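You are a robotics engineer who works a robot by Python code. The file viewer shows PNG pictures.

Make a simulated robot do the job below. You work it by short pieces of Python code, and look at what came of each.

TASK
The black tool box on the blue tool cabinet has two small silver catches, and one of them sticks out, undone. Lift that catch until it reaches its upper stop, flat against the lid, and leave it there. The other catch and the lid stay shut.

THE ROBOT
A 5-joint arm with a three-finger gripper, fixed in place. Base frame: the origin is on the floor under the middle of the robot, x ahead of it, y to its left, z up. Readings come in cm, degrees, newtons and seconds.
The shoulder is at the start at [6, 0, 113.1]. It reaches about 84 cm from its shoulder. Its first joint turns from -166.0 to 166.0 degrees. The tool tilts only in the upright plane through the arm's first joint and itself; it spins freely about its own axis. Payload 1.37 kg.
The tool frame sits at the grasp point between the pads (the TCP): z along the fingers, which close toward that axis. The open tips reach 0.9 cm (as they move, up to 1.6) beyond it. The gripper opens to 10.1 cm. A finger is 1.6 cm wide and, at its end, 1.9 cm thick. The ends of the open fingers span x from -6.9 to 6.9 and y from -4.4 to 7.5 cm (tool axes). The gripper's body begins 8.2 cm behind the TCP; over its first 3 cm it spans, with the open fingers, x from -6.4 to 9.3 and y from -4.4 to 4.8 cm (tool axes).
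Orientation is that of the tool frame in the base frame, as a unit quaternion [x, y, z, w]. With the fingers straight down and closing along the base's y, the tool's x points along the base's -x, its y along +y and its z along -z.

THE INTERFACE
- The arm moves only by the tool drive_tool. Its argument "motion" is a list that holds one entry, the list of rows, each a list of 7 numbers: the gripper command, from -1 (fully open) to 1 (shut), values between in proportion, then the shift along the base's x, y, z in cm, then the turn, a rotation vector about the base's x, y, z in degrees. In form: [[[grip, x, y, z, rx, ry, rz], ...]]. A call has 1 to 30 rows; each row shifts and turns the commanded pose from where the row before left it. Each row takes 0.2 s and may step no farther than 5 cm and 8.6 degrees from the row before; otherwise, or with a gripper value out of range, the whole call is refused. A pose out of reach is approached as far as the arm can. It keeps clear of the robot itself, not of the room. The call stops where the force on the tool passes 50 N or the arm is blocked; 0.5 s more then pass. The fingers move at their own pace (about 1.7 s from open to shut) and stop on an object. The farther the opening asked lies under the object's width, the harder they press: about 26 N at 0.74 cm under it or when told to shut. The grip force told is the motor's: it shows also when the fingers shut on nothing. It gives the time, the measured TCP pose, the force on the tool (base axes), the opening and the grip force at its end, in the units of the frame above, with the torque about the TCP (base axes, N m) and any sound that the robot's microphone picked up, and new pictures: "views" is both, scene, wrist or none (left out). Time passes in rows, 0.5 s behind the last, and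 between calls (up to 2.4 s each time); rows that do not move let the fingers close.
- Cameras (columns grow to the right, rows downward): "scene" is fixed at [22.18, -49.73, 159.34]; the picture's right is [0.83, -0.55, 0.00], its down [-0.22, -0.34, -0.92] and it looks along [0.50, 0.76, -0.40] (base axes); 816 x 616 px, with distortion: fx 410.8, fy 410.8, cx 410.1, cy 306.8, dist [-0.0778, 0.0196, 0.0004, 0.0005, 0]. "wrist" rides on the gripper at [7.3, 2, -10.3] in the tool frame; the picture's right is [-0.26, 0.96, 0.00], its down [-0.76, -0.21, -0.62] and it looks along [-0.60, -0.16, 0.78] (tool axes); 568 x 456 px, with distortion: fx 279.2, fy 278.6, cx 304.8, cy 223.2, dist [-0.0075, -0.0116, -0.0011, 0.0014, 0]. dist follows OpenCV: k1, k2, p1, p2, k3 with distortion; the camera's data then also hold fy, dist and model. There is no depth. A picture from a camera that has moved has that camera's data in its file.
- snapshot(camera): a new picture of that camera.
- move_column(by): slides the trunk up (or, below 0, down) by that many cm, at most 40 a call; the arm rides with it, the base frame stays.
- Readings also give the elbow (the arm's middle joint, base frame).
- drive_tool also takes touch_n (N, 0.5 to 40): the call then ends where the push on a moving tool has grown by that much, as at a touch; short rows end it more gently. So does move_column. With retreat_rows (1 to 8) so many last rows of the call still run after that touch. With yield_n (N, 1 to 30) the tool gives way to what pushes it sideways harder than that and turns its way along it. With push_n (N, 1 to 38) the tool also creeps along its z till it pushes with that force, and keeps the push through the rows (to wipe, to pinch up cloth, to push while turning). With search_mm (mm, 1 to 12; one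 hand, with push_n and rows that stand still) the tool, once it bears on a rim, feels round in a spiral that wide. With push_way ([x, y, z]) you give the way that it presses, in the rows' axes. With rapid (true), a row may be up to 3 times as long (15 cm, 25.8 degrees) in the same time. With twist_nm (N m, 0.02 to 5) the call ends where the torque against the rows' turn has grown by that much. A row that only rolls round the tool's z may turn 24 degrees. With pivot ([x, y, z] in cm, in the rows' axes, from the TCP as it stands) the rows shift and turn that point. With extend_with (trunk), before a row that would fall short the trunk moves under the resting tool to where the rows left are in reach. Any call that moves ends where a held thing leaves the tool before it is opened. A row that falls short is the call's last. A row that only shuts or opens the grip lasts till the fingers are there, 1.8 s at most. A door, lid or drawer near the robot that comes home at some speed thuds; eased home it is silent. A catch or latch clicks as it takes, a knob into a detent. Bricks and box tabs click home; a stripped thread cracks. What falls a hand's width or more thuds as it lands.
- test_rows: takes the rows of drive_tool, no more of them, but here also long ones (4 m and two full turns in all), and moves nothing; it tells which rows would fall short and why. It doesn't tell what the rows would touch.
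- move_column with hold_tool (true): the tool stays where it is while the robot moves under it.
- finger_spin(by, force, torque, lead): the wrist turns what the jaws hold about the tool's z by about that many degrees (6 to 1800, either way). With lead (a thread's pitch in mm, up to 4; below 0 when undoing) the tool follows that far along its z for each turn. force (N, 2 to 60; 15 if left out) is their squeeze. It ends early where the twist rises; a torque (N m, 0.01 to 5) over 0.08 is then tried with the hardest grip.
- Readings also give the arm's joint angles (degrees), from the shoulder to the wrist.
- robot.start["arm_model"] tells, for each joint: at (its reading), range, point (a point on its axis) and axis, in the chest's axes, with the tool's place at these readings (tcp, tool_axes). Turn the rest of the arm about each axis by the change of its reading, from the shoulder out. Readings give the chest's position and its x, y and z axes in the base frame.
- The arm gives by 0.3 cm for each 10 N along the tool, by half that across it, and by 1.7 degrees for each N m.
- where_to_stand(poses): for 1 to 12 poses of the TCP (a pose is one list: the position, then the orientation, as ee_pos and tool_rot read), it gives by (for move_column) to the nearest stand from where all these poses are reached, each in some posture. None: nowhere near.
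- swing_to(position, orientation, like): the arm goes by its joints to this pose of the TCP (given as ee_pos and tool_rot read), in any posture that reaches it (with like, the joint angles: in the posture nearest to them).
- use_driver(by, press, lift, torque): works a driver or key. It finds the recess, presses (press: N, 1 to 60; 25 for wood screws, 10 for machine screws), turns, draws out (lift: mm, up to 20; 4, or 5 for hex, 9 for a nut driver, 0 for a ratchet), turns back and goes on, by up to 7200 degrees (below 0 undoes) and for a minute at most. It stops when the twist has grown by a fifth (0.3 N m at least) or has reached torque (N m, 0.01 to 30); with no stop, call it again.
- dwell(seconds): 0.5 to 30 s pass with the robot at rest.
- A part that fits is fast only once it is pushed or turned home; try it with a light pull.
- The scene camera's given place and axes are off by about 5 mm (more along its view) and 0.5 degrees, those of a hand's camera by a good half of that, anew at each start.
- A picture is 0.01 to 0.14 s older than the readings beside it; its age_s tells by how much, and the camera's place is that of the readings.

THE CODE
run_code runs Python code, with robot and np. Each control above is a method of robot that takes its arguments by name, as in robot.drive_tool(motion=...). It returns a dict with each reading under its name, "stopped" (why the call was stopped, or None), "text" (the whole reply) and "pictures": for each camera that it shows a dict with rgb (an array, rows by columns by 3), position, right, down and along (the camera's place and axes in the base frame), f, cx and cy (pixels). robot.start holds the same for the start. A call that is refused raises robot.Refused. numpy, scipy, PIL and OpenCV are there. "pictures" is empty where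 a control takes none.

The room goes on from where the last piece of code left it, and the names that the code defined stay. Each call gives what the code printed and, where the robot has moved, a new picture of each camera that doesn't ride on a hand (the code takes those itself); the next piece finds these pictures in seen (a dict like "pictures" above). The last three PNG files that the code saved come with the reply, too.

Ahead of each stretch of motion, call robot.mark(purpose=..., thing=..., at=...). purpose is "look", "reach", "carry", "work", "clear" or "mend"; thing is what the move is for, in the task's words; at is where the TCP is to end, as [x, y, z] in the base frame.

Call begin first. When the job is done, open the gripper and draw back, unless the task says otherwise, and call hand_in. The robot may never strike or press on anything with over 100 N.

Request:
begin()

```text
The code runs in /workdir/runs/start0.
t: 0.0
ee_pos: [31.48, 19.05, 133.45]
tool_rot: [0.0, 1.0, -0.001, 0.0]
ft_force: [0.6, -0.7, 0.2]
wrist_torque: [0.03, 0.03, 0.0]
finger_gap: 9.83
gripper_force: 0.0
joint angles: [-36.3, 6.9, 0.0, 66.6, 0.0, 106.5, 36.3]
elbow: [12.04, 4.35, 146.09]
trunk travel left (down, up): [-53.0, 6.0]
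chest position: [0.02, 0.14, 113.0]
chest axes: [[1.0, 0.0004, 0.0005], [-0.0004, 1.0, -0.0011], [-0.0005, 0.0011, 1.0]]
at 0 s; pictures: scene
```

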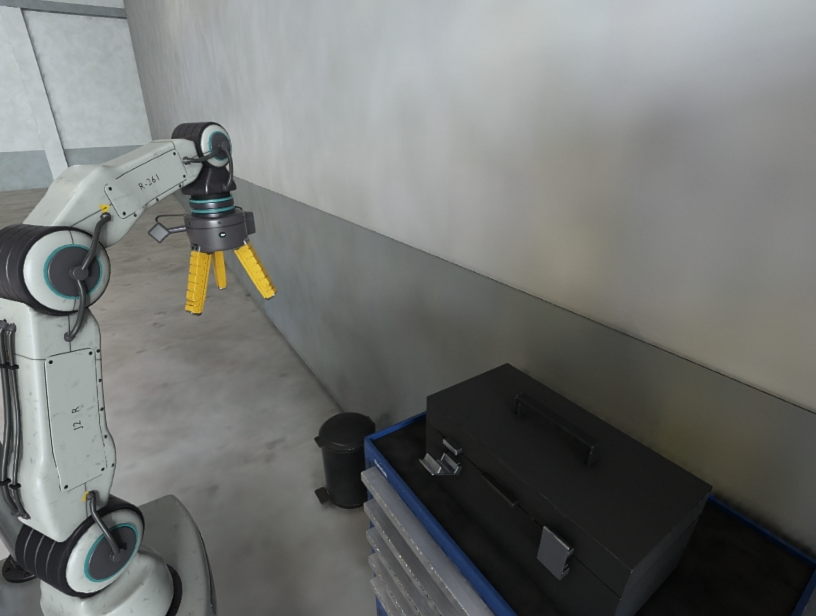

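```python
import json, cv2
from PIL import Image
print({k:(v if k!='pictures' else list(v)) for k,v in robot.start.items()})
s=robot.snapshot(camera='scene'); w=robot.snapshot(camera='wrist')
S0=s['pictures']['scene']; W0=w['pictures']['wrist']
for p in (S0,W0): print({k:v for k,v in p.items() if k!='rgb'})
Image.fromarray(W0['rgb']).save('w0.png')
def crop(p,x0,y0,x1,y1,k,name,g=1.0):
    im=p['rgb'][y0:y1,x0:x1].astype(float)/255
    im=(im**g*255).astype(np.uint8)
    Image.fromarray(im).resize(((x1-x0)*k,(y1-y0)*k),Image.BICUBIC).save(name)
crop(S0,400,420,500,500,10,'c1.png',0.7)
crop(S0,510,505,610,595,10,'c2.png',0.7)
```

```text
{'stopped': None, 'text': 't: 0.0\nee_pos: [31.48, 19.05, 133.45]\ntool_rot: [0.0, 1.0, -0.001, 0.0]\nft_force: [0.6, -0.7, 0.2]\nwrist_torque: [0.03, 0.03, 0.0]\nfinger_gap: 9.83\ngripper_force: 0.0\njoint angles: [-36.3, 6.9, 0.0, 66.6, 0.0, 106.5, 36.3]\nelbow: [12.04, 4.35, 146.09]\ntrunk travel left (down, up): [-53.0, 6.0]\nchest position: [0.02, 0.14, 113.0]\nchest axes: [[1.0, 0.0004, 0.0005], [-0.0004, 1.0, -0.0011], [-0.0005, 0.0011, 1.0]]', 't': 0.0, 'ee_pos': [31.48, 19.05, 133.45], 'tool_rot': [0.0, 1.0, -0.001, 0.0], 'ft_force': [0.6, -0.7, 0.2], 'wrist_torque': [0.03, 0.03, 0.0], 'finger_gap': 9.83, 'gripper_force': 0.0, 'joint angles': [-36.3, 6.9, 0.0, 66.6, 0.0, 106.5, 36.3], 'elbow': [12.04, 4.35, 146.09], 'trunk travel left (down, up)': [-53.0, 6.0], 'chest position': [0.02, 0.14, 113.0], 'chest axes': [[1.0, 0.0004, 0.0005], [-0.0004, 1.0, -0.0011], [-0.0005, 0.0011, 1.0]], 'pictures': ['scene', 'wrist'], 'arm_model': {'at': [-36.29, 6.93, 0.0, 66.62, 0.0, 106.46, 36.27], 'range': [[-164.0, 164.0], [-84.0, 118.0], [0.0, 0.0], [2.0, 147.0], [0.0, 0.0], [-115.0, 115.0], [-172.0, 172.0]], 'point': [[6.05, -0.11, -15.63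], [6.06, -0.13, 0.0], [7.05, 0.59, 10.06], [12.16, 4.31, 33.11], [17.88, 8.49, 38.86], [31.72, 18.65, 43.93], [31.71, 18.66, 36.93]], 'axis': [[-0.0005, 0.0011, -1.0], [-0.5919, 0.806, 0.0012], [0.0, 0.0, 0.0], [-0.5919, 0.806, 0.0012], [0.0, 0.0, 0.0], [-0.5919, 0.806, 0.0012], [-0.0006, 0.0011, -1.0]], 'slides': [False, False, False, False, False, False, False], 'tcp': [31.71, 18.68, 20.44], 'tool_axes': [[-1.0, -0.0004, 0.0005], [-0.0004, 1.0, 0.0011], [-0.0006, 0.0011, -1.0]]}}
{'position': array([ 22.18, -49.73, 159.34]), 'right': array([ 0.8343, -0.5514,  0.    ]), 'down': array([-0.2218, -0.3356, -0.9155]), 'along': array([ 0.5048,  0.7638, -0.4023]), 'f': 410.8, 'cx': 410.1, 'cy': 306.8, 'fy': 410.8, 'dist': array([-0.0778,  0.0196,  0.0004,  0.0005,  0.    ]), 'model': 'radial', 'age_s': 0.103}
{'position': array([ 24.24,  20.94, 143.85]), 'right': array([ 2.640e-01,  9.645e-01, -3.000e-04]), 'down': array([ 0.7553, -0.2065,  0.6219]), 'along': array([ 0.5998, -0.1645, -0.783 ]), 'f': 279.2, 'cx': 304.8, 'cy': 223.2, 'fy': 278.6, 'dist': array([-0.0075, -0.0116, -0.0011,  0.0014,  0.    ]), 'model': 'radial', 'age_s': 0.088}
at 0 s; pictures: w0.png, c1.png, c2.png
```

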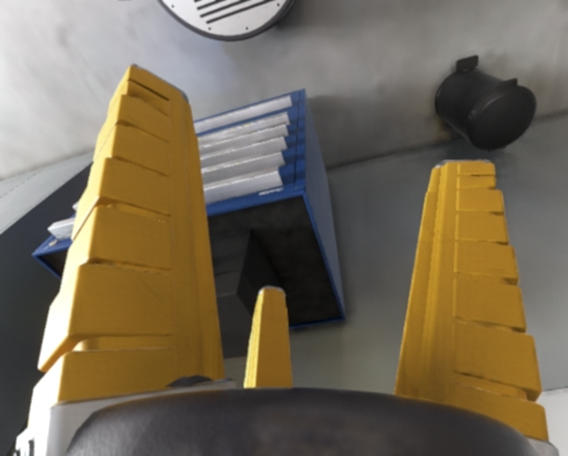

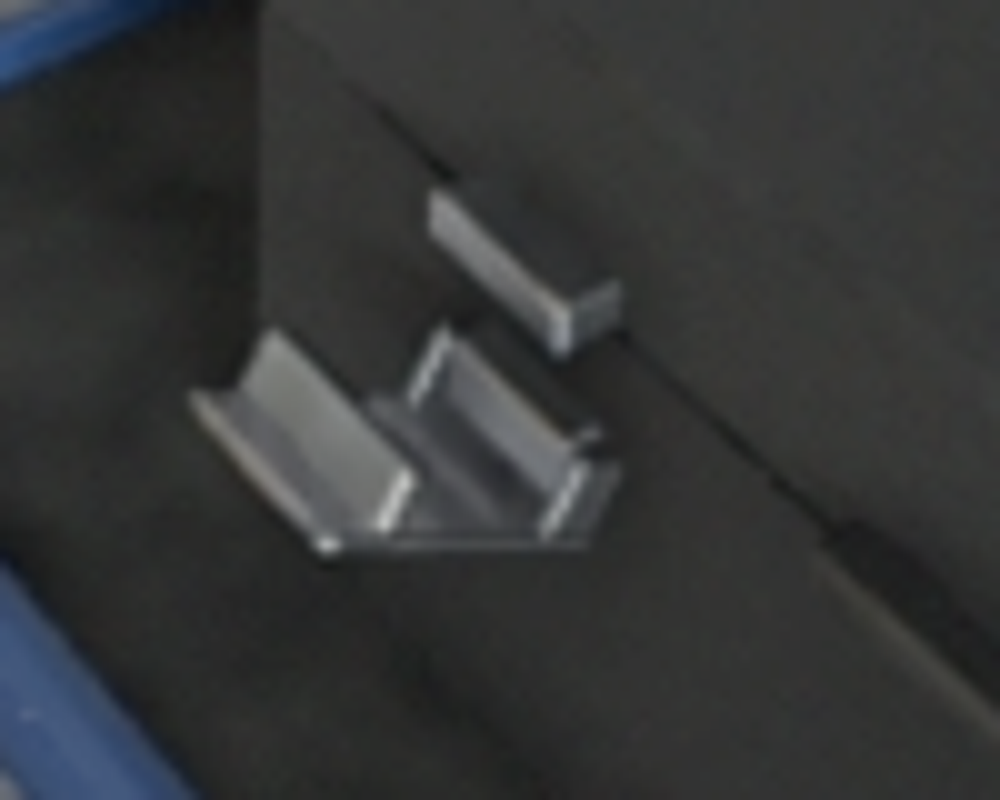

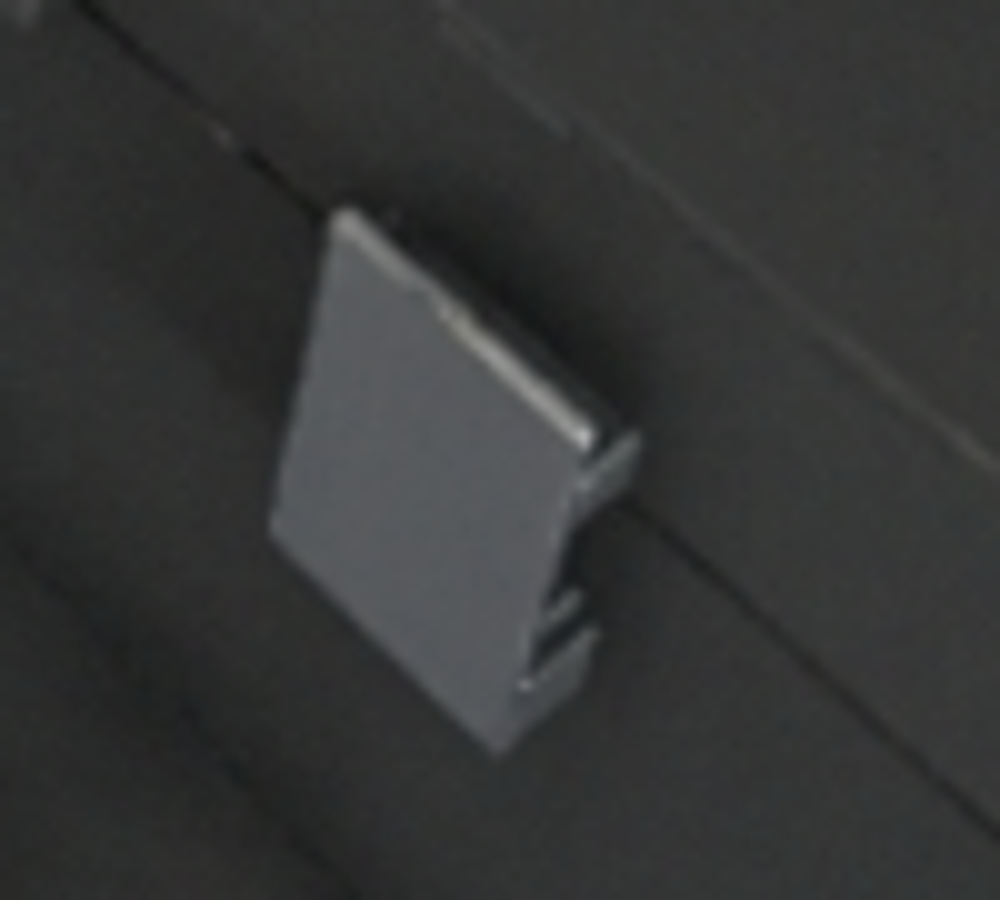

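```python
def ray(p,u,v):
    K=np.array([[p['f'],0,p['cx']],[0,p.get('fy',p['f']),p['cy']],[0,0,1]])
    x,y=cv2.undistortPointsIter(np.array([[[u,v]]],float),K,np.array(p['dist']),None,None,(3,100,1e-10))[0,0]
    d=x*np.array(p['right'])+y*np.array(p['down'])+np.array(p['along'])
    return np.array(p['position']),d/np.linalg.norm(d)
def proj(p,P):
    P=np.atleast_2d(np.array(P,float))-p['position']
    c=np.stack([P@p['right'],P@p['down'],P@p['along']],1)
    K=np.array([[p['f'],0,p['cx']],[0,p.get('fy',p['f']),p['cy']],[0,0,1]])
    return cv2.projectPoints(c,np.zeros(3),np.zeros(3),K,np.array(p['dist']))[0][:,0]
def tri(*obs):
    A=np.zeros((3,3));b=np.zeros(3);rs=[]
    for p,u,v in obs:
        o,d=ray(p,u,v);M=np.eye(3)-np.outer(d,d);A+=M;b+=M@o;rs.append((o,M))
    X=np.linalg.solve(A,b)
    return X.round(2),[round(float(np.linalg.norm(M@(X-o))),2) for o,M in rs]
def onz(p,u,v,z):
    o,d=ray(p,u,v);return o+d*(z-o[2])/d[2]
def avg(cam,n=8):
    ps=[robot.snapshot(camera=cam)['pictures'][cam] for _ in range(n)]
    p=dict(ps[0]);p['rgb']=np.mean([q['rgb'] for q in ps],0);return p
S0=avg('scene');W0=avg('wrist')
crop(S0,340,340,816,616,3,'c1.png',0.55)
crop(W0,180,170,380,370,5,'c2.png',0.55)
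crop(W0,20,170,120,300,6,'c3.png',0.55)
```

```text
at 0 s; pictures: c1.png, c2.png, c3.png
```

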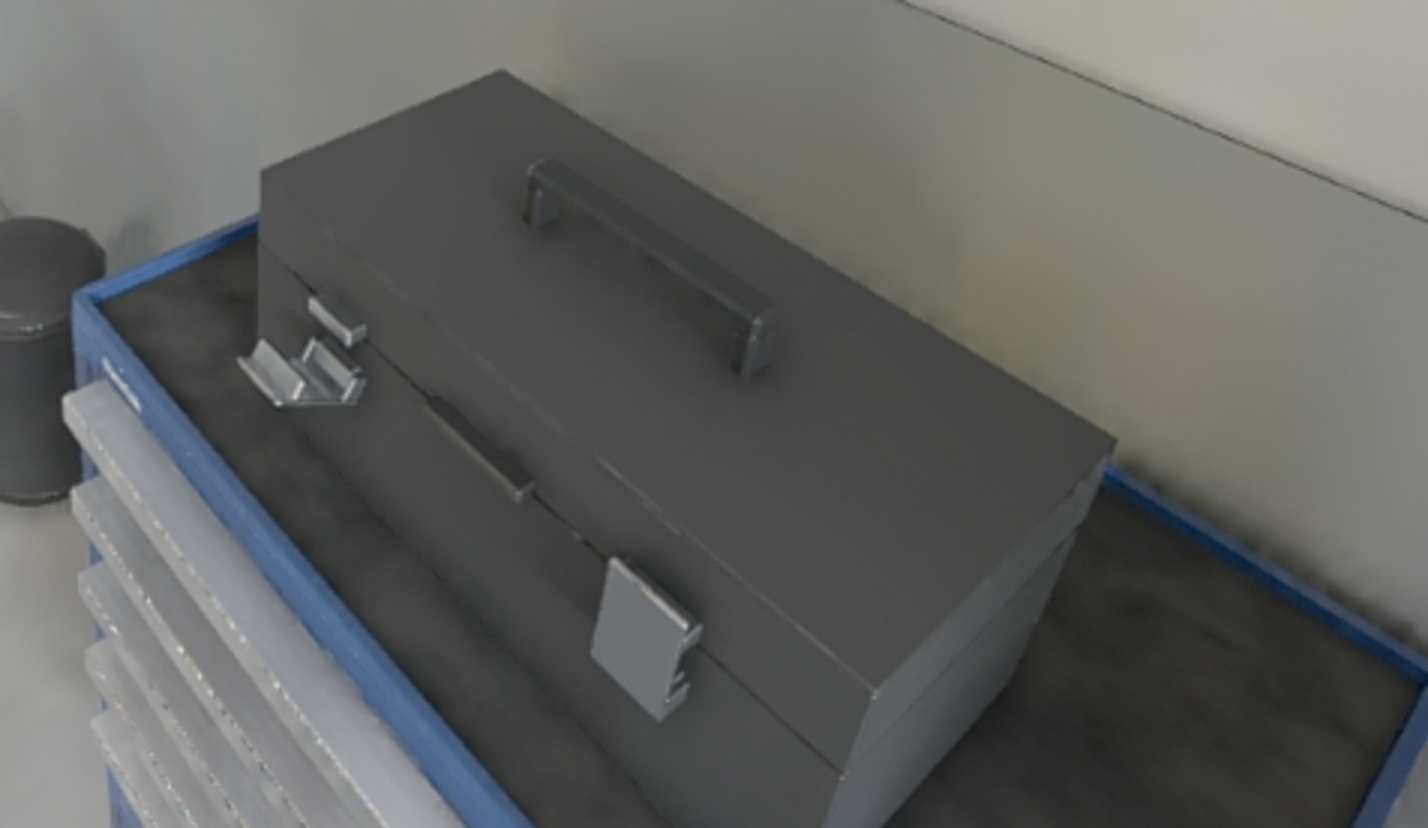

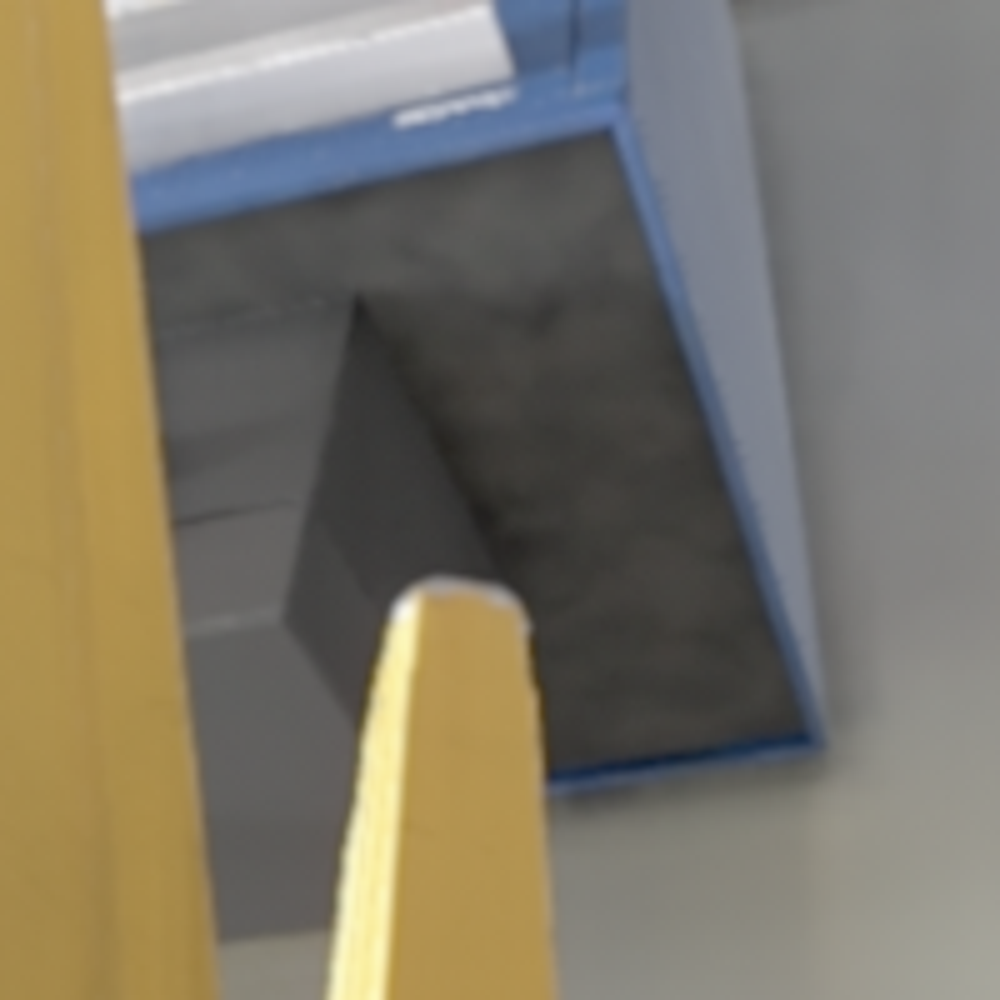

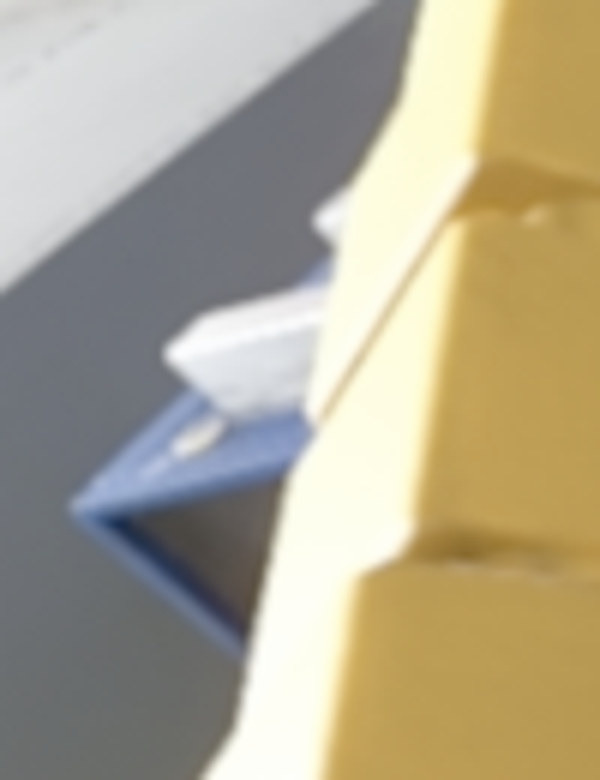

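```python
sc=lambda x,y:(S0,340+x/3-.5,340+y/3-.5)
wc=lambda x,y:(W0,180+x/5-.5,170+y/5-.5)
print('cab corner',tri(sc(75,291),wc(628,112)))
print('lid top corner',tri(sc(261,172),wc(283,620)))
print('seam corner',tri(sc(260,240),wc(310,500)))
zt=tri(sc(261,172),wc(283,620))[0][2]
C=[onz(*sc(*q),zt) for q in [(261,172),(503,69),(1117,440),(874,693)]]
print(np.round(C,2))
e=C[3]-C[0];e/=np.linalg.norm(e);n=np.array([e[1],-e[0],0]);print(e,n)
def onpl(p,u,v,P0,nn):
    o,d=ray(p,u,v);return o+d*((P0-o)@nn)/(d@nn)
def loc(P): return np.array([(P-C[0])@n,(P-C[0])@e,P[2]]).round(2)
c1=lambda x,y:(S0,400+x/10-.5,420+y/10-.5)
c2=lambda x,y:(S0,510+x/10-.5,505+y/10-.5)
for nm,q in [('keeper right top back',c1(620,280)),('keeper right bot back',c1(622,325)),('keeper left top back',c1(490,160)),('seam',c1(700,405)),('hinge block',c1(620,465)),('keeper2 back',c2(638,430)),('block2',c2(597,628)),('bottom',sc(550,690))]:
    P=onpl(*q,C[0],n);print(nm,P.round(2),loc(P))
crop(S0,410,430,470,485,16,'c1.png',0.6)
crop(S0,530,518,585,585,14,'c2.png',0.6)
```

```text
cab corner (array([51.99, 13.44, 98.26]), [0.17, 0.17])
lid top corner (array([ 58.3 ,  -0.35, 114.62]), [0.1, 0.1])
seam corner (array([ 58.28,  -0.33, 109.38]), [0.2, 0.2])
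[[ 5.8440e+01 -2.5000e-01  1.1462e+02]
 [ 7.9260e+01  8.0000e-02  1.1462e+02]
 [ 7.9120e+01 -3.9710e+01  1.1462e+02]
 [ 5.8420e+01 -3.9760e+01  1.1462e+02]]
[-4.49642820e-04 -9.99999899e-01  0.00000000e+00] [-9.99999899e-01  4.49642820e-04  0.00000000e+00]
keeper right top back [ 58.43 -10.44 110.48] [ -0.    10.19 110.48]
keeper right bot back [ 58.43 -10.57 109.59] [ -0.    10.32 109.59]
keeper left top back [ 58.43  -6.94 110.51] [  0.     6.69 110.51]
seam [ 58.43 -12.58 109.43] [  0.    12.33 109.43]
hinge block [ 58.43 -10.78 106.6 ] [ -0.    10.53 106.6 ]
keeper2 back [ 58.42 -32.81 110.67] [  0.    32.56 110.67]
block2 [ 58.42 -33.   106.84] [  0.    32.75 106.84]
bottom [ 58.43 -26.26  97.9 ] [-0.   26.01 97.9 ]
at 0 s; pictures: c1.png, c2.png
```

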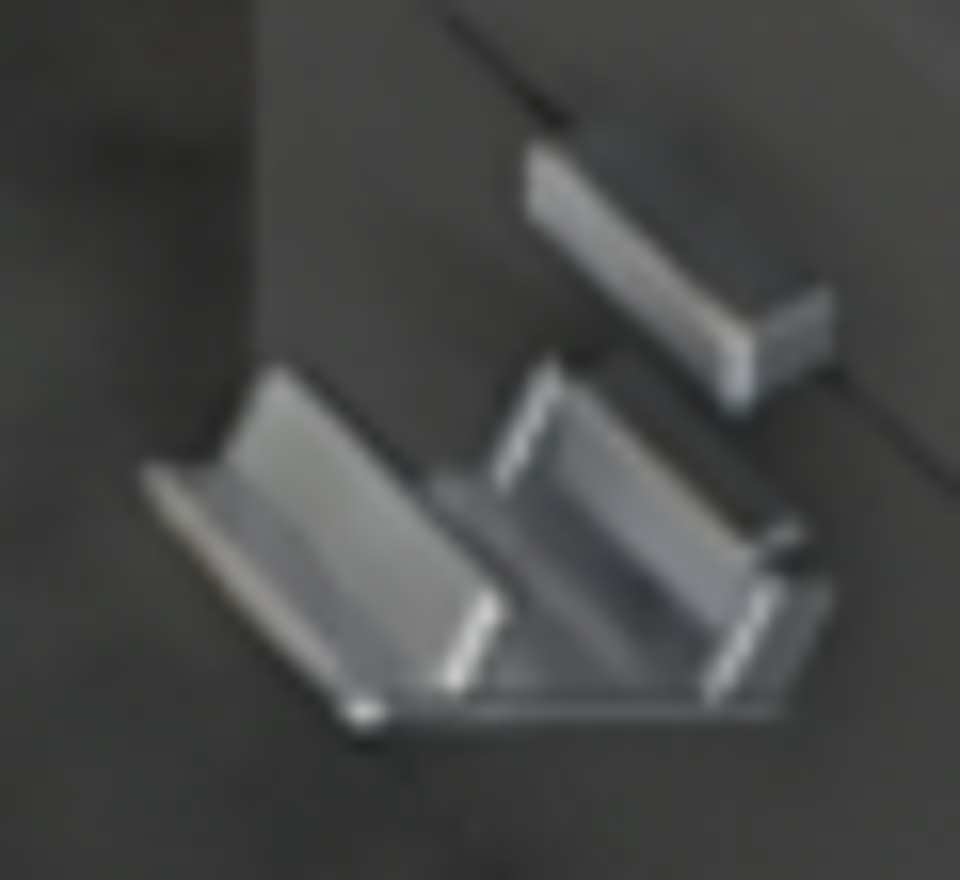

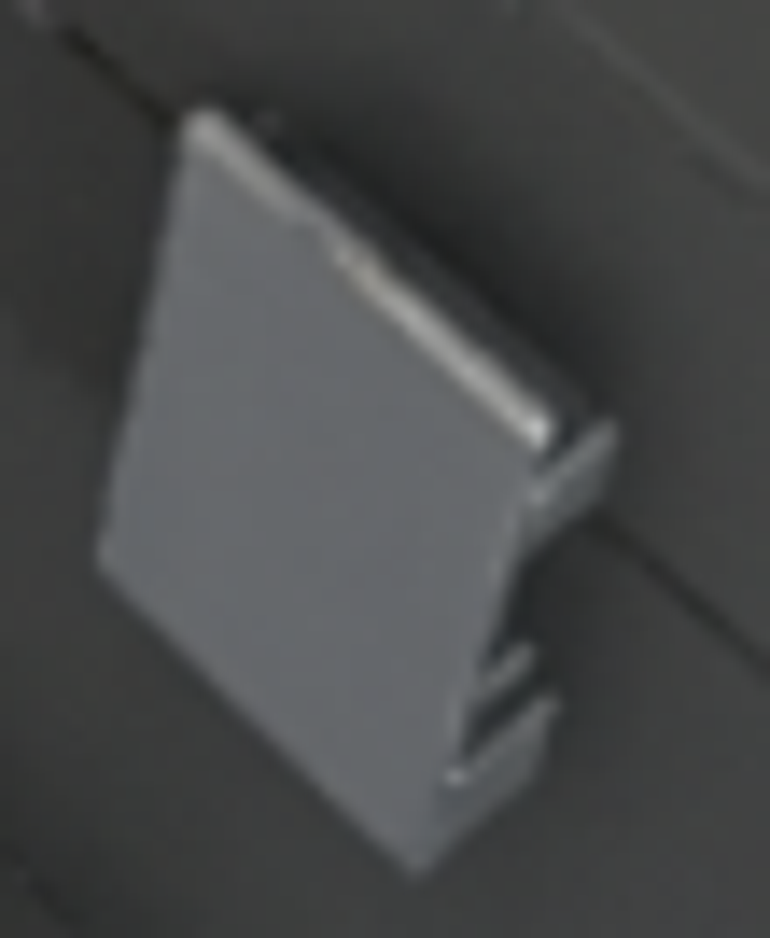

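```python
c1=lambda x,y:(S0,410+x/16-.5,430+y/16-.5)
c2=lambda x,y:(S0,530+x/14-.5,518+y/14-.5)
Y=np.array([0,1.,0])
for nm,q in [('tip',c1(345,715)),('plate base',c1(785,715)),('ear top back',c1(830,595)),('ear top front',c1(768,590)),('ear bot front',c1(710,695)),('hook top',c1(492,600)),('hook base',c1(450,690)),('block',c1(800,525))]:
    print(nm,onpl(*q,np.array([0,-10.85,0]),Y).round(2))
for nm,q in [('tipL',c1(142,470)),('hook topL',c1(275,368)),('earL',c1(552,362))]:
    print(nm,onpl(*q,np.array([0,-6.95,0]),Y).round(2))
for nm,q in [('tip',c2(535,435)),('plate base',c2(418,878)),('ear top back',c2(555,700)),('ear bot back',c2(535,775)),('hook back',c2(615,425))]:
    print(nm,onpl(*q,np.array([0,-33.05,0]),Y).round(2))
for nm,q in [('tipL',c2(188,120)),('plate baseL',c2(97,565))]:
    print(nm,onpl(*q,np.array([0,-29.15,0]),Y).round(2))
crop(S0,130,170,300,330,6,'c1.png',0.8)
crop(W0,0,0,568,456,2,'c2.png',0.8)
```

```text
tip [ 51.9  -10.85 108.53]
plate base [ 57.83 -10.85 105.11]
ear top back [ 58.35 -10.85 106.55]
ear top front [ 57.46 -10.85 107.12]
ear bot front [ 56.74 -10.85 106.02]
hook top [ 53.73 -10.85 109.07]
hook base [ 53.23 -10.85 108.11]
block [ 57.85 -10.85 107.83]
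tipL [ 52.11  -6.95 108.54]
hook topL [ 53.81  -6.95 109.06]
earL [ 57.59  -6.95 107.17]
tip [ 56.55 -33.05 112.25]
plate base [ 56.63 -33.05 105.76]
ear top back [ 58.31 -33.05 106.97]
ear bot back [ 58.33 -33.05 105.8 ]
hook back [ 57.96 -33.05 111.25]
tipL [ 56.48 -29.15 112.35]
plate baseL [ 56.61 -29.15 105.72]
at 0 s; pictures: c1.png, c2.png
```

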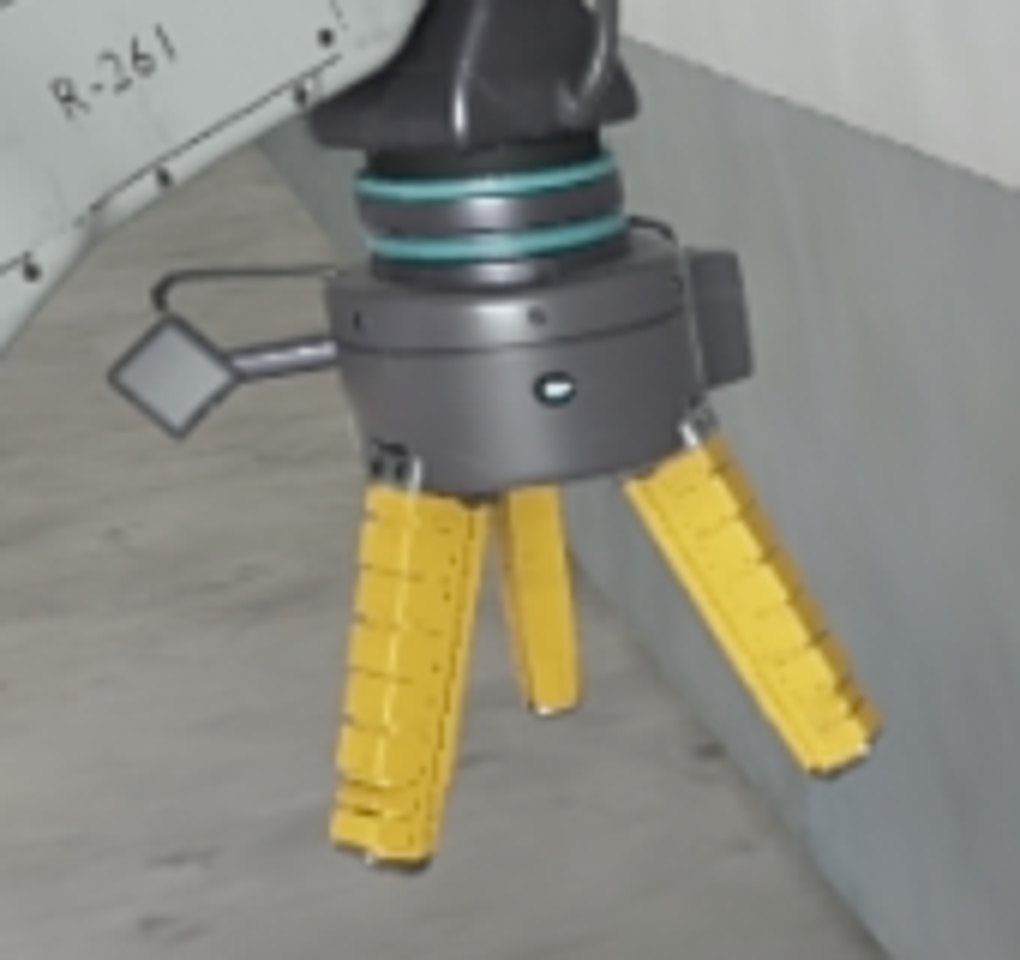

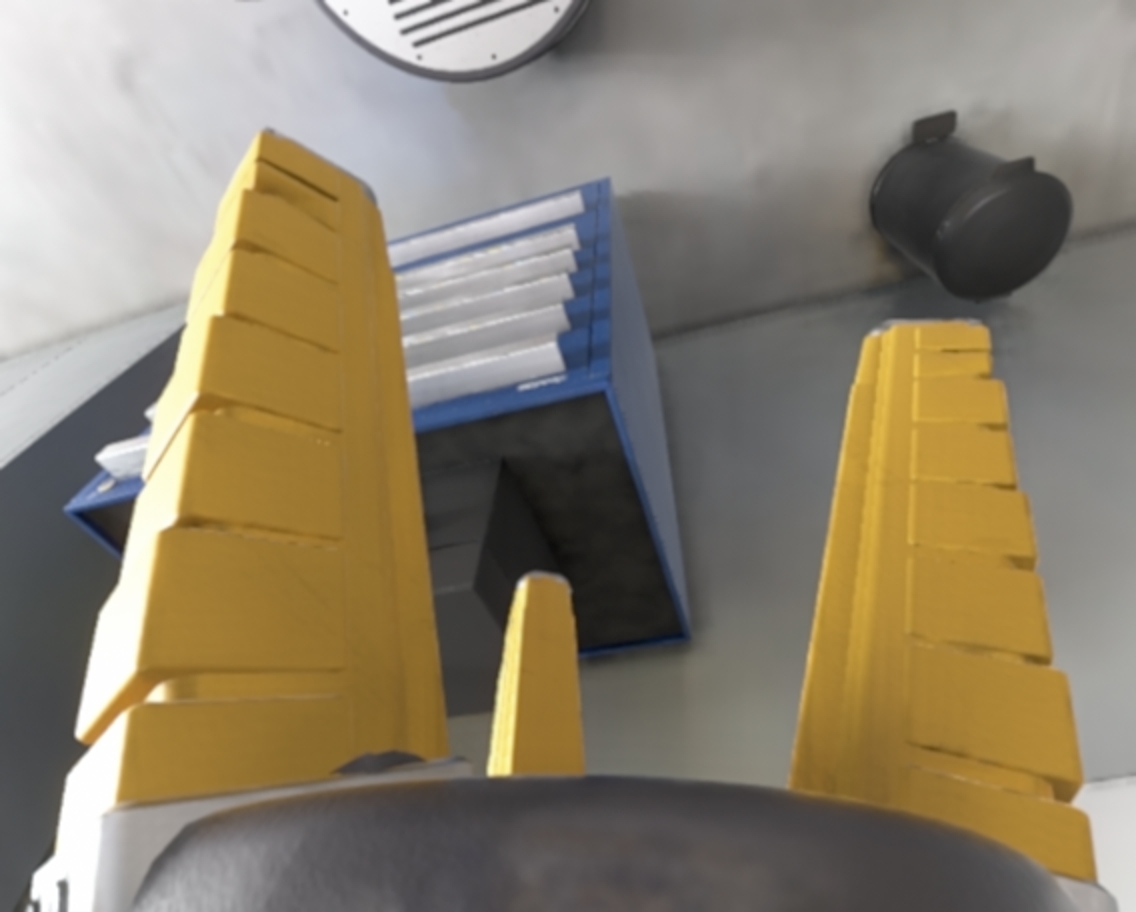

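```python
from scipy.spatial.transform import Rotation as R
J1=np.array([6.06,0.05])
def ori(P,pitch,roll,az=None):
    if az is None: az=np.degrees(np.arctan2(P[1]-J1[1],P[0]-J1[0]))
    R0=R.from_matrix(np.array([[0,0,-1],[0,1,0],[1,0,0]],float).T)
    return R.from_euler('z',az,degrees=True)*R.from_euler('y',pitch,degrees=True)*R0*R.from_euler('z',roll,degrees=True)
print(ori([31.48,19.05,133],90,36.3).as_quat())
Ps=[[47.5,-8.2,104.6],[51.2,-8.3,105.7],[54.8,-8.3,109.1],[45,-8,110]]
poses=[list(P)+list(ori(P,10,90).as_quat()) for P in Ps]
print(ori(Ps[0],10,90).as_matrix().round(2))
print(robot.where_to_stand(poses=poses)['text'])
```

```text
[-4.15402506e-03  9.99991372e-01  4.36666214e-17  4.41031299e-17]
[[ 0.2   0.17  0.97]
 [ 0.98 -0.03 -0.19]
 [-0.    0.98 -0.17]]
by: -30.0
at 0 s; pictures: scene
```

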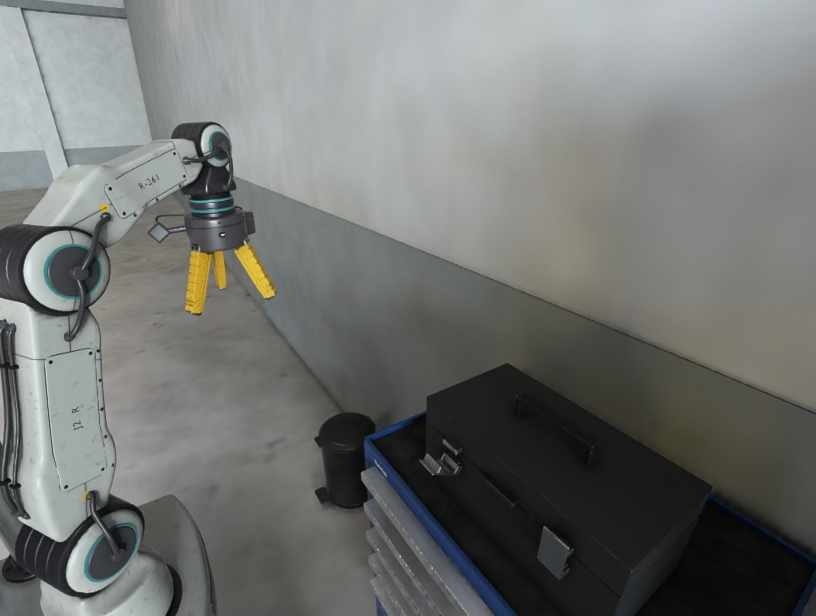

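```python
PRE=np.array([47.5,-8.2,104.6])
robot.mark(purpose='reach',thing='the undone silver catch',at=PRE.tolist())
r=robot.move_column(by=-29)
print(r['text'])
def mkrows(P0,R0,path,grips):
    rows=[];P=np.array(P0,float);Rc=R0
    for (Pn,Rn),g in zip(path,grips):
        rows.append([float(g),*map(float,Pn-P),*map(float,(Rn*Rc.inv()).as_rotvec(degrees=True))]);P=Pn;Rc=Rn
    return rows
P0=np.array(r['ee_pos']);R0=R.from_quat(r['tool_rot'])
N=22
v=np.minimum(1,np.minimum(np.arange(1,N+1),np.arange(N,0,-1))/4);ts=np.cumsum(v)/v.sum()
path=[(P0+(PRE-P0)*t,ori(P0+(PRE-P0)*t,90-80*t,36.3+53.7*t)) for t in ts]
rows=mkrows(P0,R0,path,[1]*N)
print(np.linalg.norm(np.array(rows)[:,4:],axis=1).max())
print(robot.test_rows(motion=[rows])['text'])
```

```text
t: 3.9
ee_pos: [31.43, 18.94, 104.55]
tool_rot: [-0.001, 1.0, -0.001, 0.0]
ft_force: [-0.4, 0.1, 0.5]
wrist_torque: [0.03, -0.01, 0.0]
finger_gap: 9.83
gripper_force: 0.0
joint angles: [-36.3, 6.9, 0.0, 66.6, 0.0, 106.6, 36.2]
elbow: [11.83, 4.45, 117.35]
trunk travel left (down, up): [-24.0, 35.0]
chest position: [-0.12, 0.15, 84.17]
chest axes: [[1.0, 0.0, 0.0006], [0.0, 1.0, -0.0011], [-0.0006, 0.0011, 1.0]]
7.1941931740191585
every row is in reach
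at 4 s; pictures: scene
```

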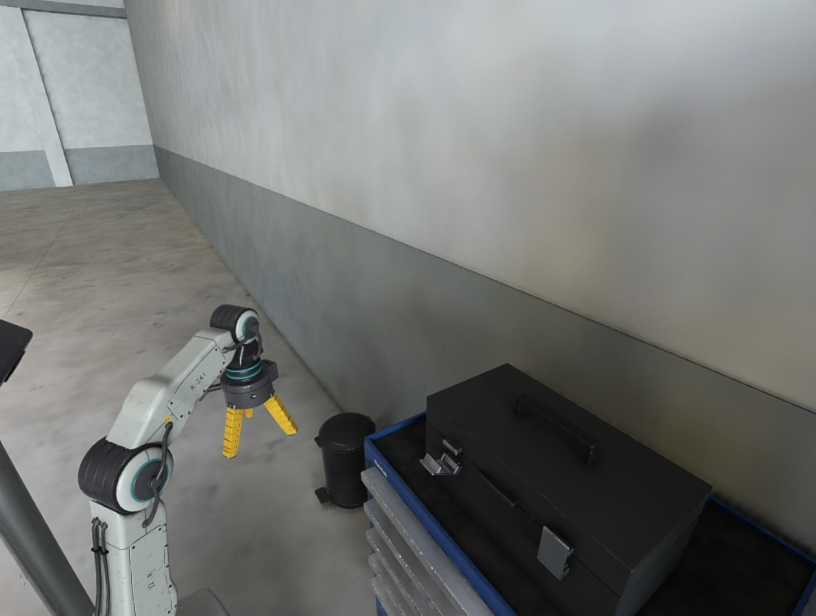

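```python
r=robot.drive_tool(motion=[rows],views='both')
print(r['text'])
CMD=path[-1]
S1=avg('scene',6);W1=avg('wrist',6)
crop(W1,0,0,568,456,2,'c2.png',0.7)
crop(S1,330,420,480,560,7,'c1.png',0.7)
```

```text
t: 9.4
ee_pos: [47.69, -8.37, 104.39]
tool_rot: [0.593, 0.485, 0.407, 0.498]
ft_force: [1.1, -0.1, 0.1]
wrist_torque: [0.0, -0.03, 0.0]
finger_gap: 0.0
gripper_force: 22.8
joint angles: [11.4, -15.1, 0.0, 132.8, 0.0, -17.8, 90.0]
elbow: [0.73, 0.87, 117.7]
joints allow a turn about the tool's z of: [80.0, -260.0]
trunk travel left (down, up): [-24.0, 35.0]
chest position: [-0.13, 0.11, 84.2]
chest axes: [[1.0, 0.0, 0.0007], [0.0, 1.0, -0.0006], [-0.0007, 0.0006, 1.0]]
at 9 s; pictures: scene, c2.png, c1.png
```

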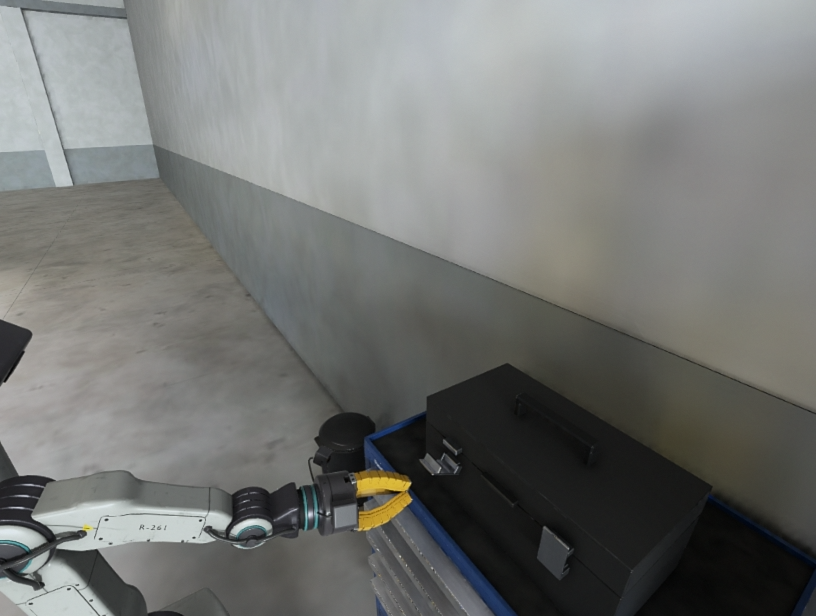

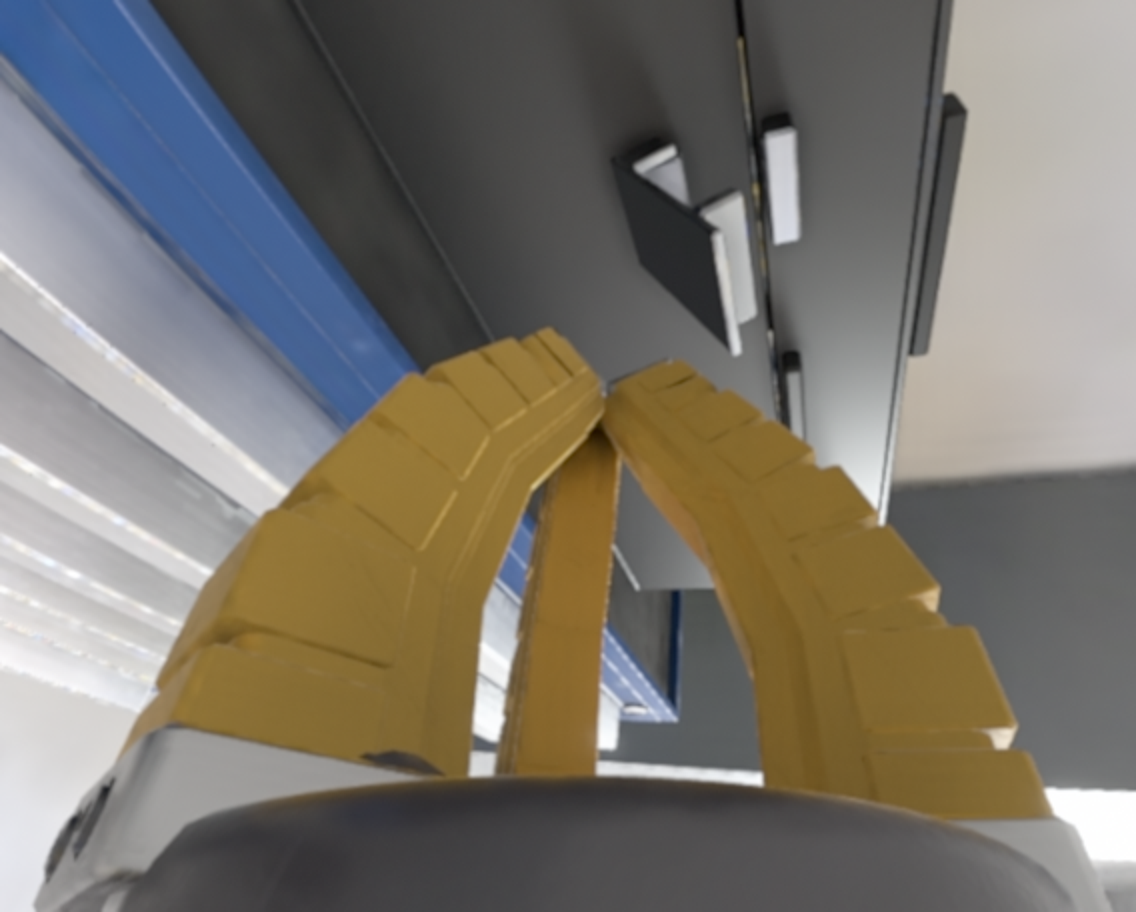

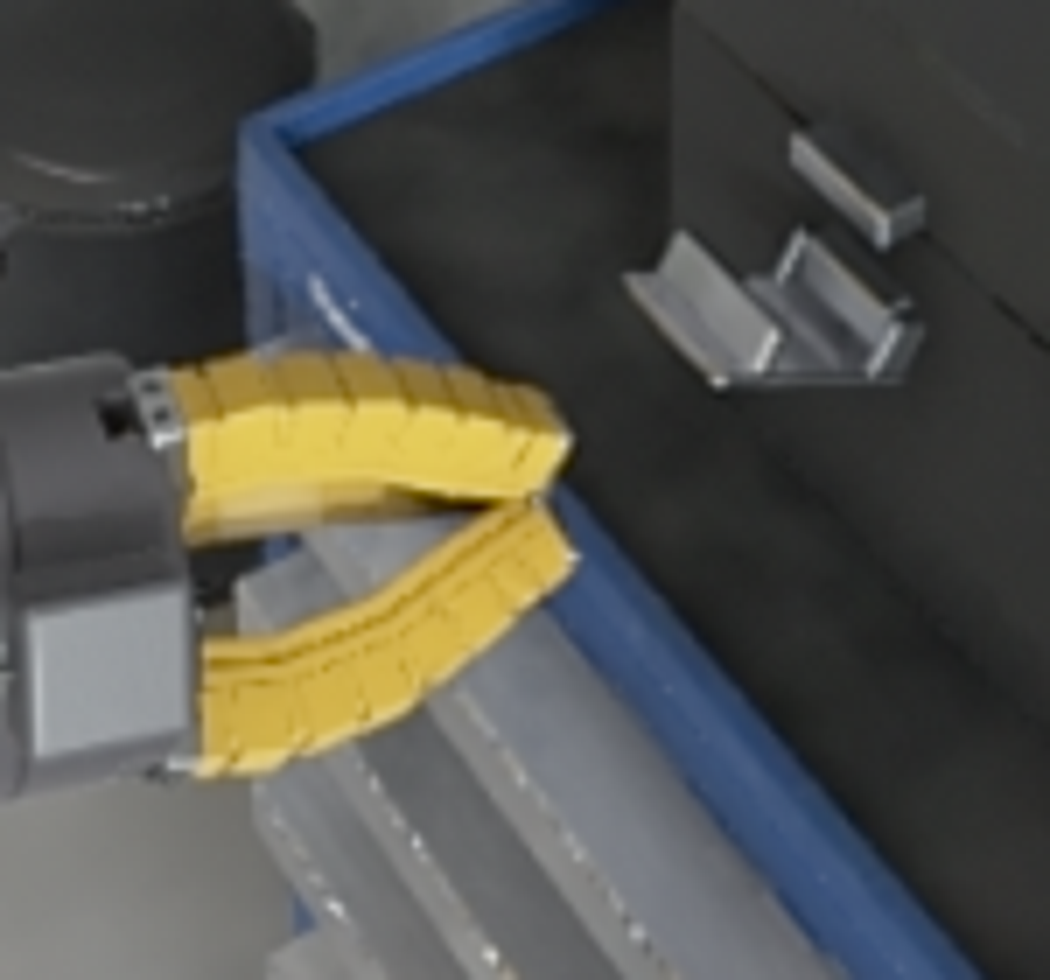

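```python
w=lambda x,y:(W1,x/2-.5,y/2-.5)
s7=lambda x,y:(S1,330+x/7-.5,420+y/7-.5)
print('tipL',tri(c1(142,475),w(712,234)))
print('tipR',tri(c1(345,720),w(733,355)))
print('hookL',tri(c1(275,368),w(740,192)))
print('keeper top R',tri(c1(745,340),w(800,240)),'L',tri(c1(532,145),w(795,126)))
print('baseR',tri(c1(785,715),w(640,262)))
Pt=np.array(r['ee_pos']);Rt=R.from_quat(r['tool_rot']);xt=Rt.as_matrix()[:,0]
for nm,q,off in [('w outer',w(675,359),0.6),('w inner',w(608,390),0.6),('s outer R',s7(570,437),-0.6),('s outer L',s7(545,390),0.6),('w rib',w(765,415),0.65),('w rib2',w(878,523),0.75)]:
    P=onpl(*q,Pt+off*xt,xt);print(nm,P.round(2),Rt.inv().apply(P-Pt).round(2))
crop(W1,240,50,420,250,5,'c2.png',0.6)
```

```text
tipL (array([ 52.41,  -6.53, 107.39]), [0.41, 0.41])
tipR (array([ 52.19, -10.4 , 107.36]), [0.38, 0.38])
hookL (array([ 54.13,  -6.57, 108.09]), [0.37, 0.37])
keeper top R (array([ 57.39, -10.4 , 109.75]), [0.39, 0.39]) L (array([ 57.45,  -6.73, 109.73]), [0.32, 0.32])
baseR (array([ 58.16, -10.49, 104.04]), [0.39, 0.39])
w outer [ 49.41  -8.11 106.  ] [0.6  1.87 1.33]
w inner [ 48.48  -7.92 104.49] [0.6  0.21 0.65]
s outer R [ 49.08  -9.26 107.07] [-0.6   2.91  1.05]
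s outer L [ 49.18  -8.06 107.45] [0.6  3.26 0.84]
w rib [ 46.82  -7.53 107.98] [ 0.65  3.36 -1.63]
w rib2 [ 43.91  -6.84 109.44] [ 0.75  4.28 -4.82]
at 9 s; pictures: c2.png
```

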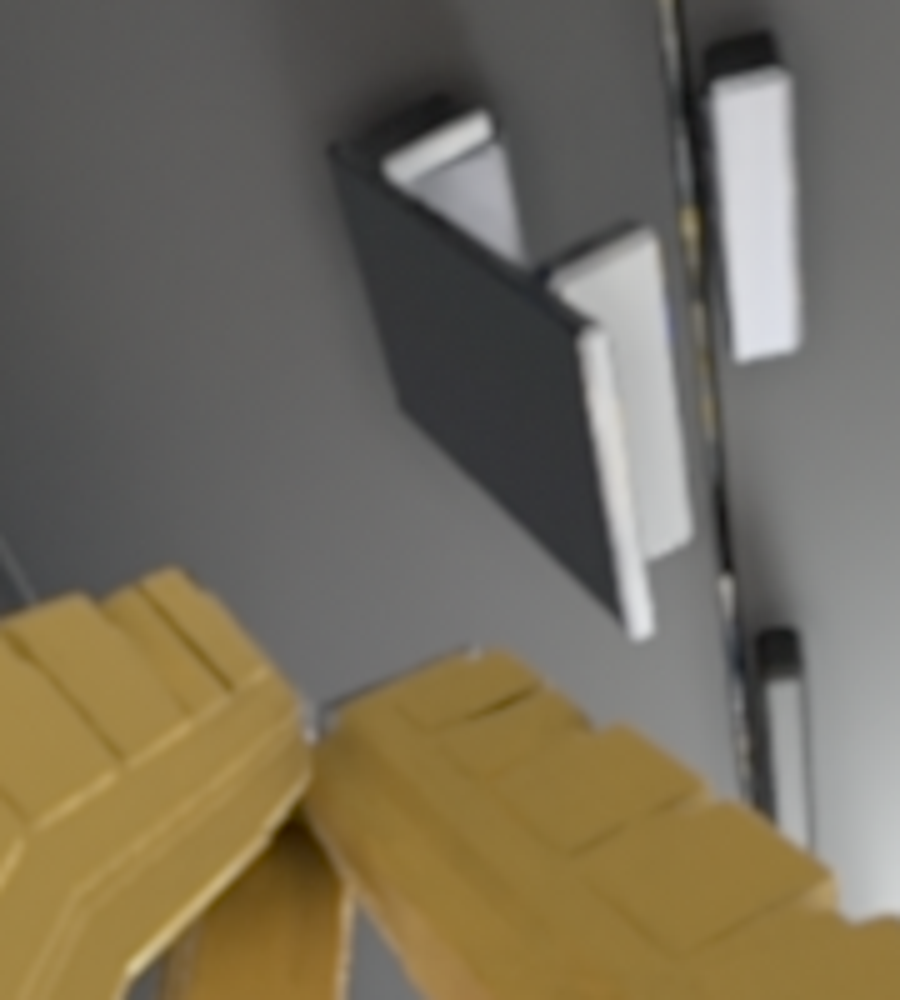

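```python
from scipy.optimize import least_squares
w5=lambda x,y:(W1,240+x/5-.5,50+y/5-.5)
def adj(p,a):
    M=np.stack([p['right'],p['down'],p['along']],1)
    M2=M@R.from_rotvec(a[:3],degrees=True).as_matrix()
    q=dict(p);q['right'],q['down'],q['along']=M2.T;q['position']=p['position']+M@a[3:];return q
pts={'tipL':[c1(142,475),w5(581,332)],'tipR':[c1(347,722),w5(630,640)],'hookL':[c1(272,368),w5(655,228)],'hookR':[c1(485,595),w5(692,540)],
'keepR':[c1(742,340),w5(800,348)],'keepL':[c1(532,145),w5(787,68)],'keepRb':[c1(735,412),w5(735,360)],'baseR':[c1(785,717),w5(400,407)],
'cab':[sc(75,291),wc(628,112)],'lid':[sc(261,172),wc(283,620)],'seam':[sc(260,240),wc(310,500)],
'fingL':[s7(545,392),w5(485,648)]}
names=list(pts);X0=np.concatenate([tri(*pts[k])[0] for k in names])
def res(z):
    out=list(z[:6]/[.5,.5,.5,.5,.5,.8])+list(z[6:12]/.3)
    X=dict(zip(names,z[12:].reshape(-1,3)))
    for k in names:
        for p,u,v in pts[k]:
            a=z[:6] if p['f']>400 else z[6:12]
            out+=list((proj(adj(p,a),X[k])[0]-[u,v])/0.7)
    f=Rt.inv().apply(X['fingL']-Pt)
    out.append((f[0]-0.7)/0.15)
    out+=list((proj(adj(S1,z[:6]),Pt+Rt.apply([-f[0],f[1],f[2]]))[0]-s7(570,437)[1:])/1.0)
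    out+=list((proj(adj(W1,z[6:12]),Pt+Rt.apply([0,0,0.8]))[0]-w5(312,725)[1:])/[3,10])
    return np.array(out)
sol=least_squares(res,np.r_[np.zeros(12),X0]);z=sol.x
print(z[:12].round(2),sol.cost)
X=dict(zip(names,z[12:].reshape(-1,3)))
for k in names:print(k,X[k].round(2))
print(Rt.inv().apply(X['fingL']-Pt).round(2))
```

```text
[-0.22  0.04 -0.09  0.01  0.2  -0.7   0.09 -0.05  0.02  0.06 -0.09  0.17] 2.7295947216746015
tipL [ 52.39  -6.78 107.13]
tipR [ 52.23 -10.73 107.07]
hookL [ 54.08  -6.78 107.89]
hookR [ 53.94 -10.78 107.87]
keepR [ 57.38 -10.62 109.47]
keepL [ 57.4   -6.96 109.49]
keepRb [ 57.36 -10.6  108.61]
baseR [ 58.22 -10.81 103.76]
cab [52.1  13.37 97.41]
lid [ 58.45  -0.51 114.05]
seam [ 58.44  -0.51 108.73]
fingL [ 49.37  -7.96 106.04]
[0.73 1.9  1.26]
at 9 s; pictures: none, as the robot has not moved
```

```python
H=np.array([58.0,-8.77,105.05]);Et=np.array([0,1.9,1.28])
def Earc(th,s=4.7,o=1.15):
    t=np.radians(th);return H+np.array([-o*np.cos(t)-s*np.sin(t),0,-o*np.sin(t)+s*np.cos(t)])
def poseE(E,pitch):
    Rr=ori(E,pitch,90);return E-Rr.apply(Et),Rr
E0=Pt+Rt.apply(Et);E1=np.array([52.9,-8.77,106.0])
pa=[poseE(E0+(E1-E0)*t,10) for t in np.linspace(0,1,8)[1:]]
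ths=[60,55,50,45,40,35,30,25,20,16,12.5,9.5,7,5,3.3,1.8,0.5]
pb=[poseE(Earc(t),10+10*(60-t)/60) for t in ths]
rows=mkrows(Pt,ori(Pt,10,90),pa+pb,[1]*30)
print(np.round(rows,2)); t=robot.test_rows(motion=[rows])['text'];print(t)
if 'every row' in t:
    robot.mark(purpose='work',thing='the undone silver catch',at=pb[-1][0].round(2).tolist())
    r=robot.drive_tool(motion=[rows],touch_n=7,views='both');print(r['text'])
    S2=avg('scene',6);W2=avg('wrist',6)
    crop(W2,0,0,568,456,2,'c2.png',0.7)
    crop(S2,380,400,490,510,9,'c1.png',0.7)
    print(pb[-1][0])
```

```text
[[ 1.    0.52 -0.02 -0.   -0.   -0.    0.12]
 [ 1.    0.52 -0.02 -0.01  0.    0.    0.12]
 [ 1.    0.52 -0.02 -0.01 -0.    0.    0.11]
 [ 1.    0.52 -0.02 -0.01  0.    0.    0.11]
 [ 1.    0.52 -0.02 -0.01 -0.    0.    0.11]
 [ 1.    0.52 -0.01 -0.01  0.    0.    0.11]
 [ 1.    0.52 -0.01 -0.01 -0.   -0.    0.1 ]
 [ 1.    0.45 -0.    0.4  -0.   -0.    0.1 ]
 [ 1.    0.11  0.    0.42  0.15  0.82  0.03]
 [ 1.    0.15  0.    0.41  0.15  0.82  0.04]
 [ 1.    0.18  0.    0.39  0.15  0.82  0.04]
 [ 1.    0.21  0.    0.38  0.15  0.82  0.05]
 [ 1.    0.24  0.    0.35  0.15  0.82  0.06]
 [ 1.    0.27  0.    0.33  0.15  0.82  0.06]
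 [ 1.    0.3   0.    0.3   0.15  0.82  0.07]
 [ 1.    0.32  0.    0.28  0.15  0.82  0.07]
 [ 1.    0.27  0.    0.2   0.12  0.66  0.06]
 [ 1.    0.25  0.    0.16  0.1   0.57  0.05]
 [ 1.    0.22  0.    0.12  0.09  0.49  0.05]
 [ 1.    0.19  0.    0.09  0.07  0.41  0.04]
 [ 1.    0.15  0.    0.07  0.06  0.33  0.03]
 [ 1.    0.13  0.    0.05  0.05  0.28  0.03]
 [ 1.    0.12  0.    0.04  0.04  0.25  0.02]
 [ 1.    0.1   0.    0.04  0.04  0.21  0.02]]
every row is in reach
t: 14.7
ee_pos: [55.04, -8.36, 108.38]
tool_rot: [0.625, 0.526, 0.371, 0.441]
ft_force: [-2.2, -0.1, -0.5]
wrist_torque: [-0.01, -0.03, 0.01]
finger_gap: 0.0
gripper_force: 22.4
joint angles: [9.8, -3.9, 0.0, 105.1, 0.0, 8.5, 90.0]
elbow: [7.21, -0.11, 118.06]
joints allow a turn about the tool's z of: [80.0, -260.0]
trunk travel left (down, up): [-24.0, 35.0]
chest position: [-0.14, 0.11, 84.2]
chest axes: [[1.0, 0.0, 0.0008], [0.0, 1.0, -0.0006], [-0.0008, 0.0006, 1.0]]
heard: click
[ 54.98567872  -8.45310822 108.38946219]
at 15 s; pictures: scene, c2.png, c1.png
```

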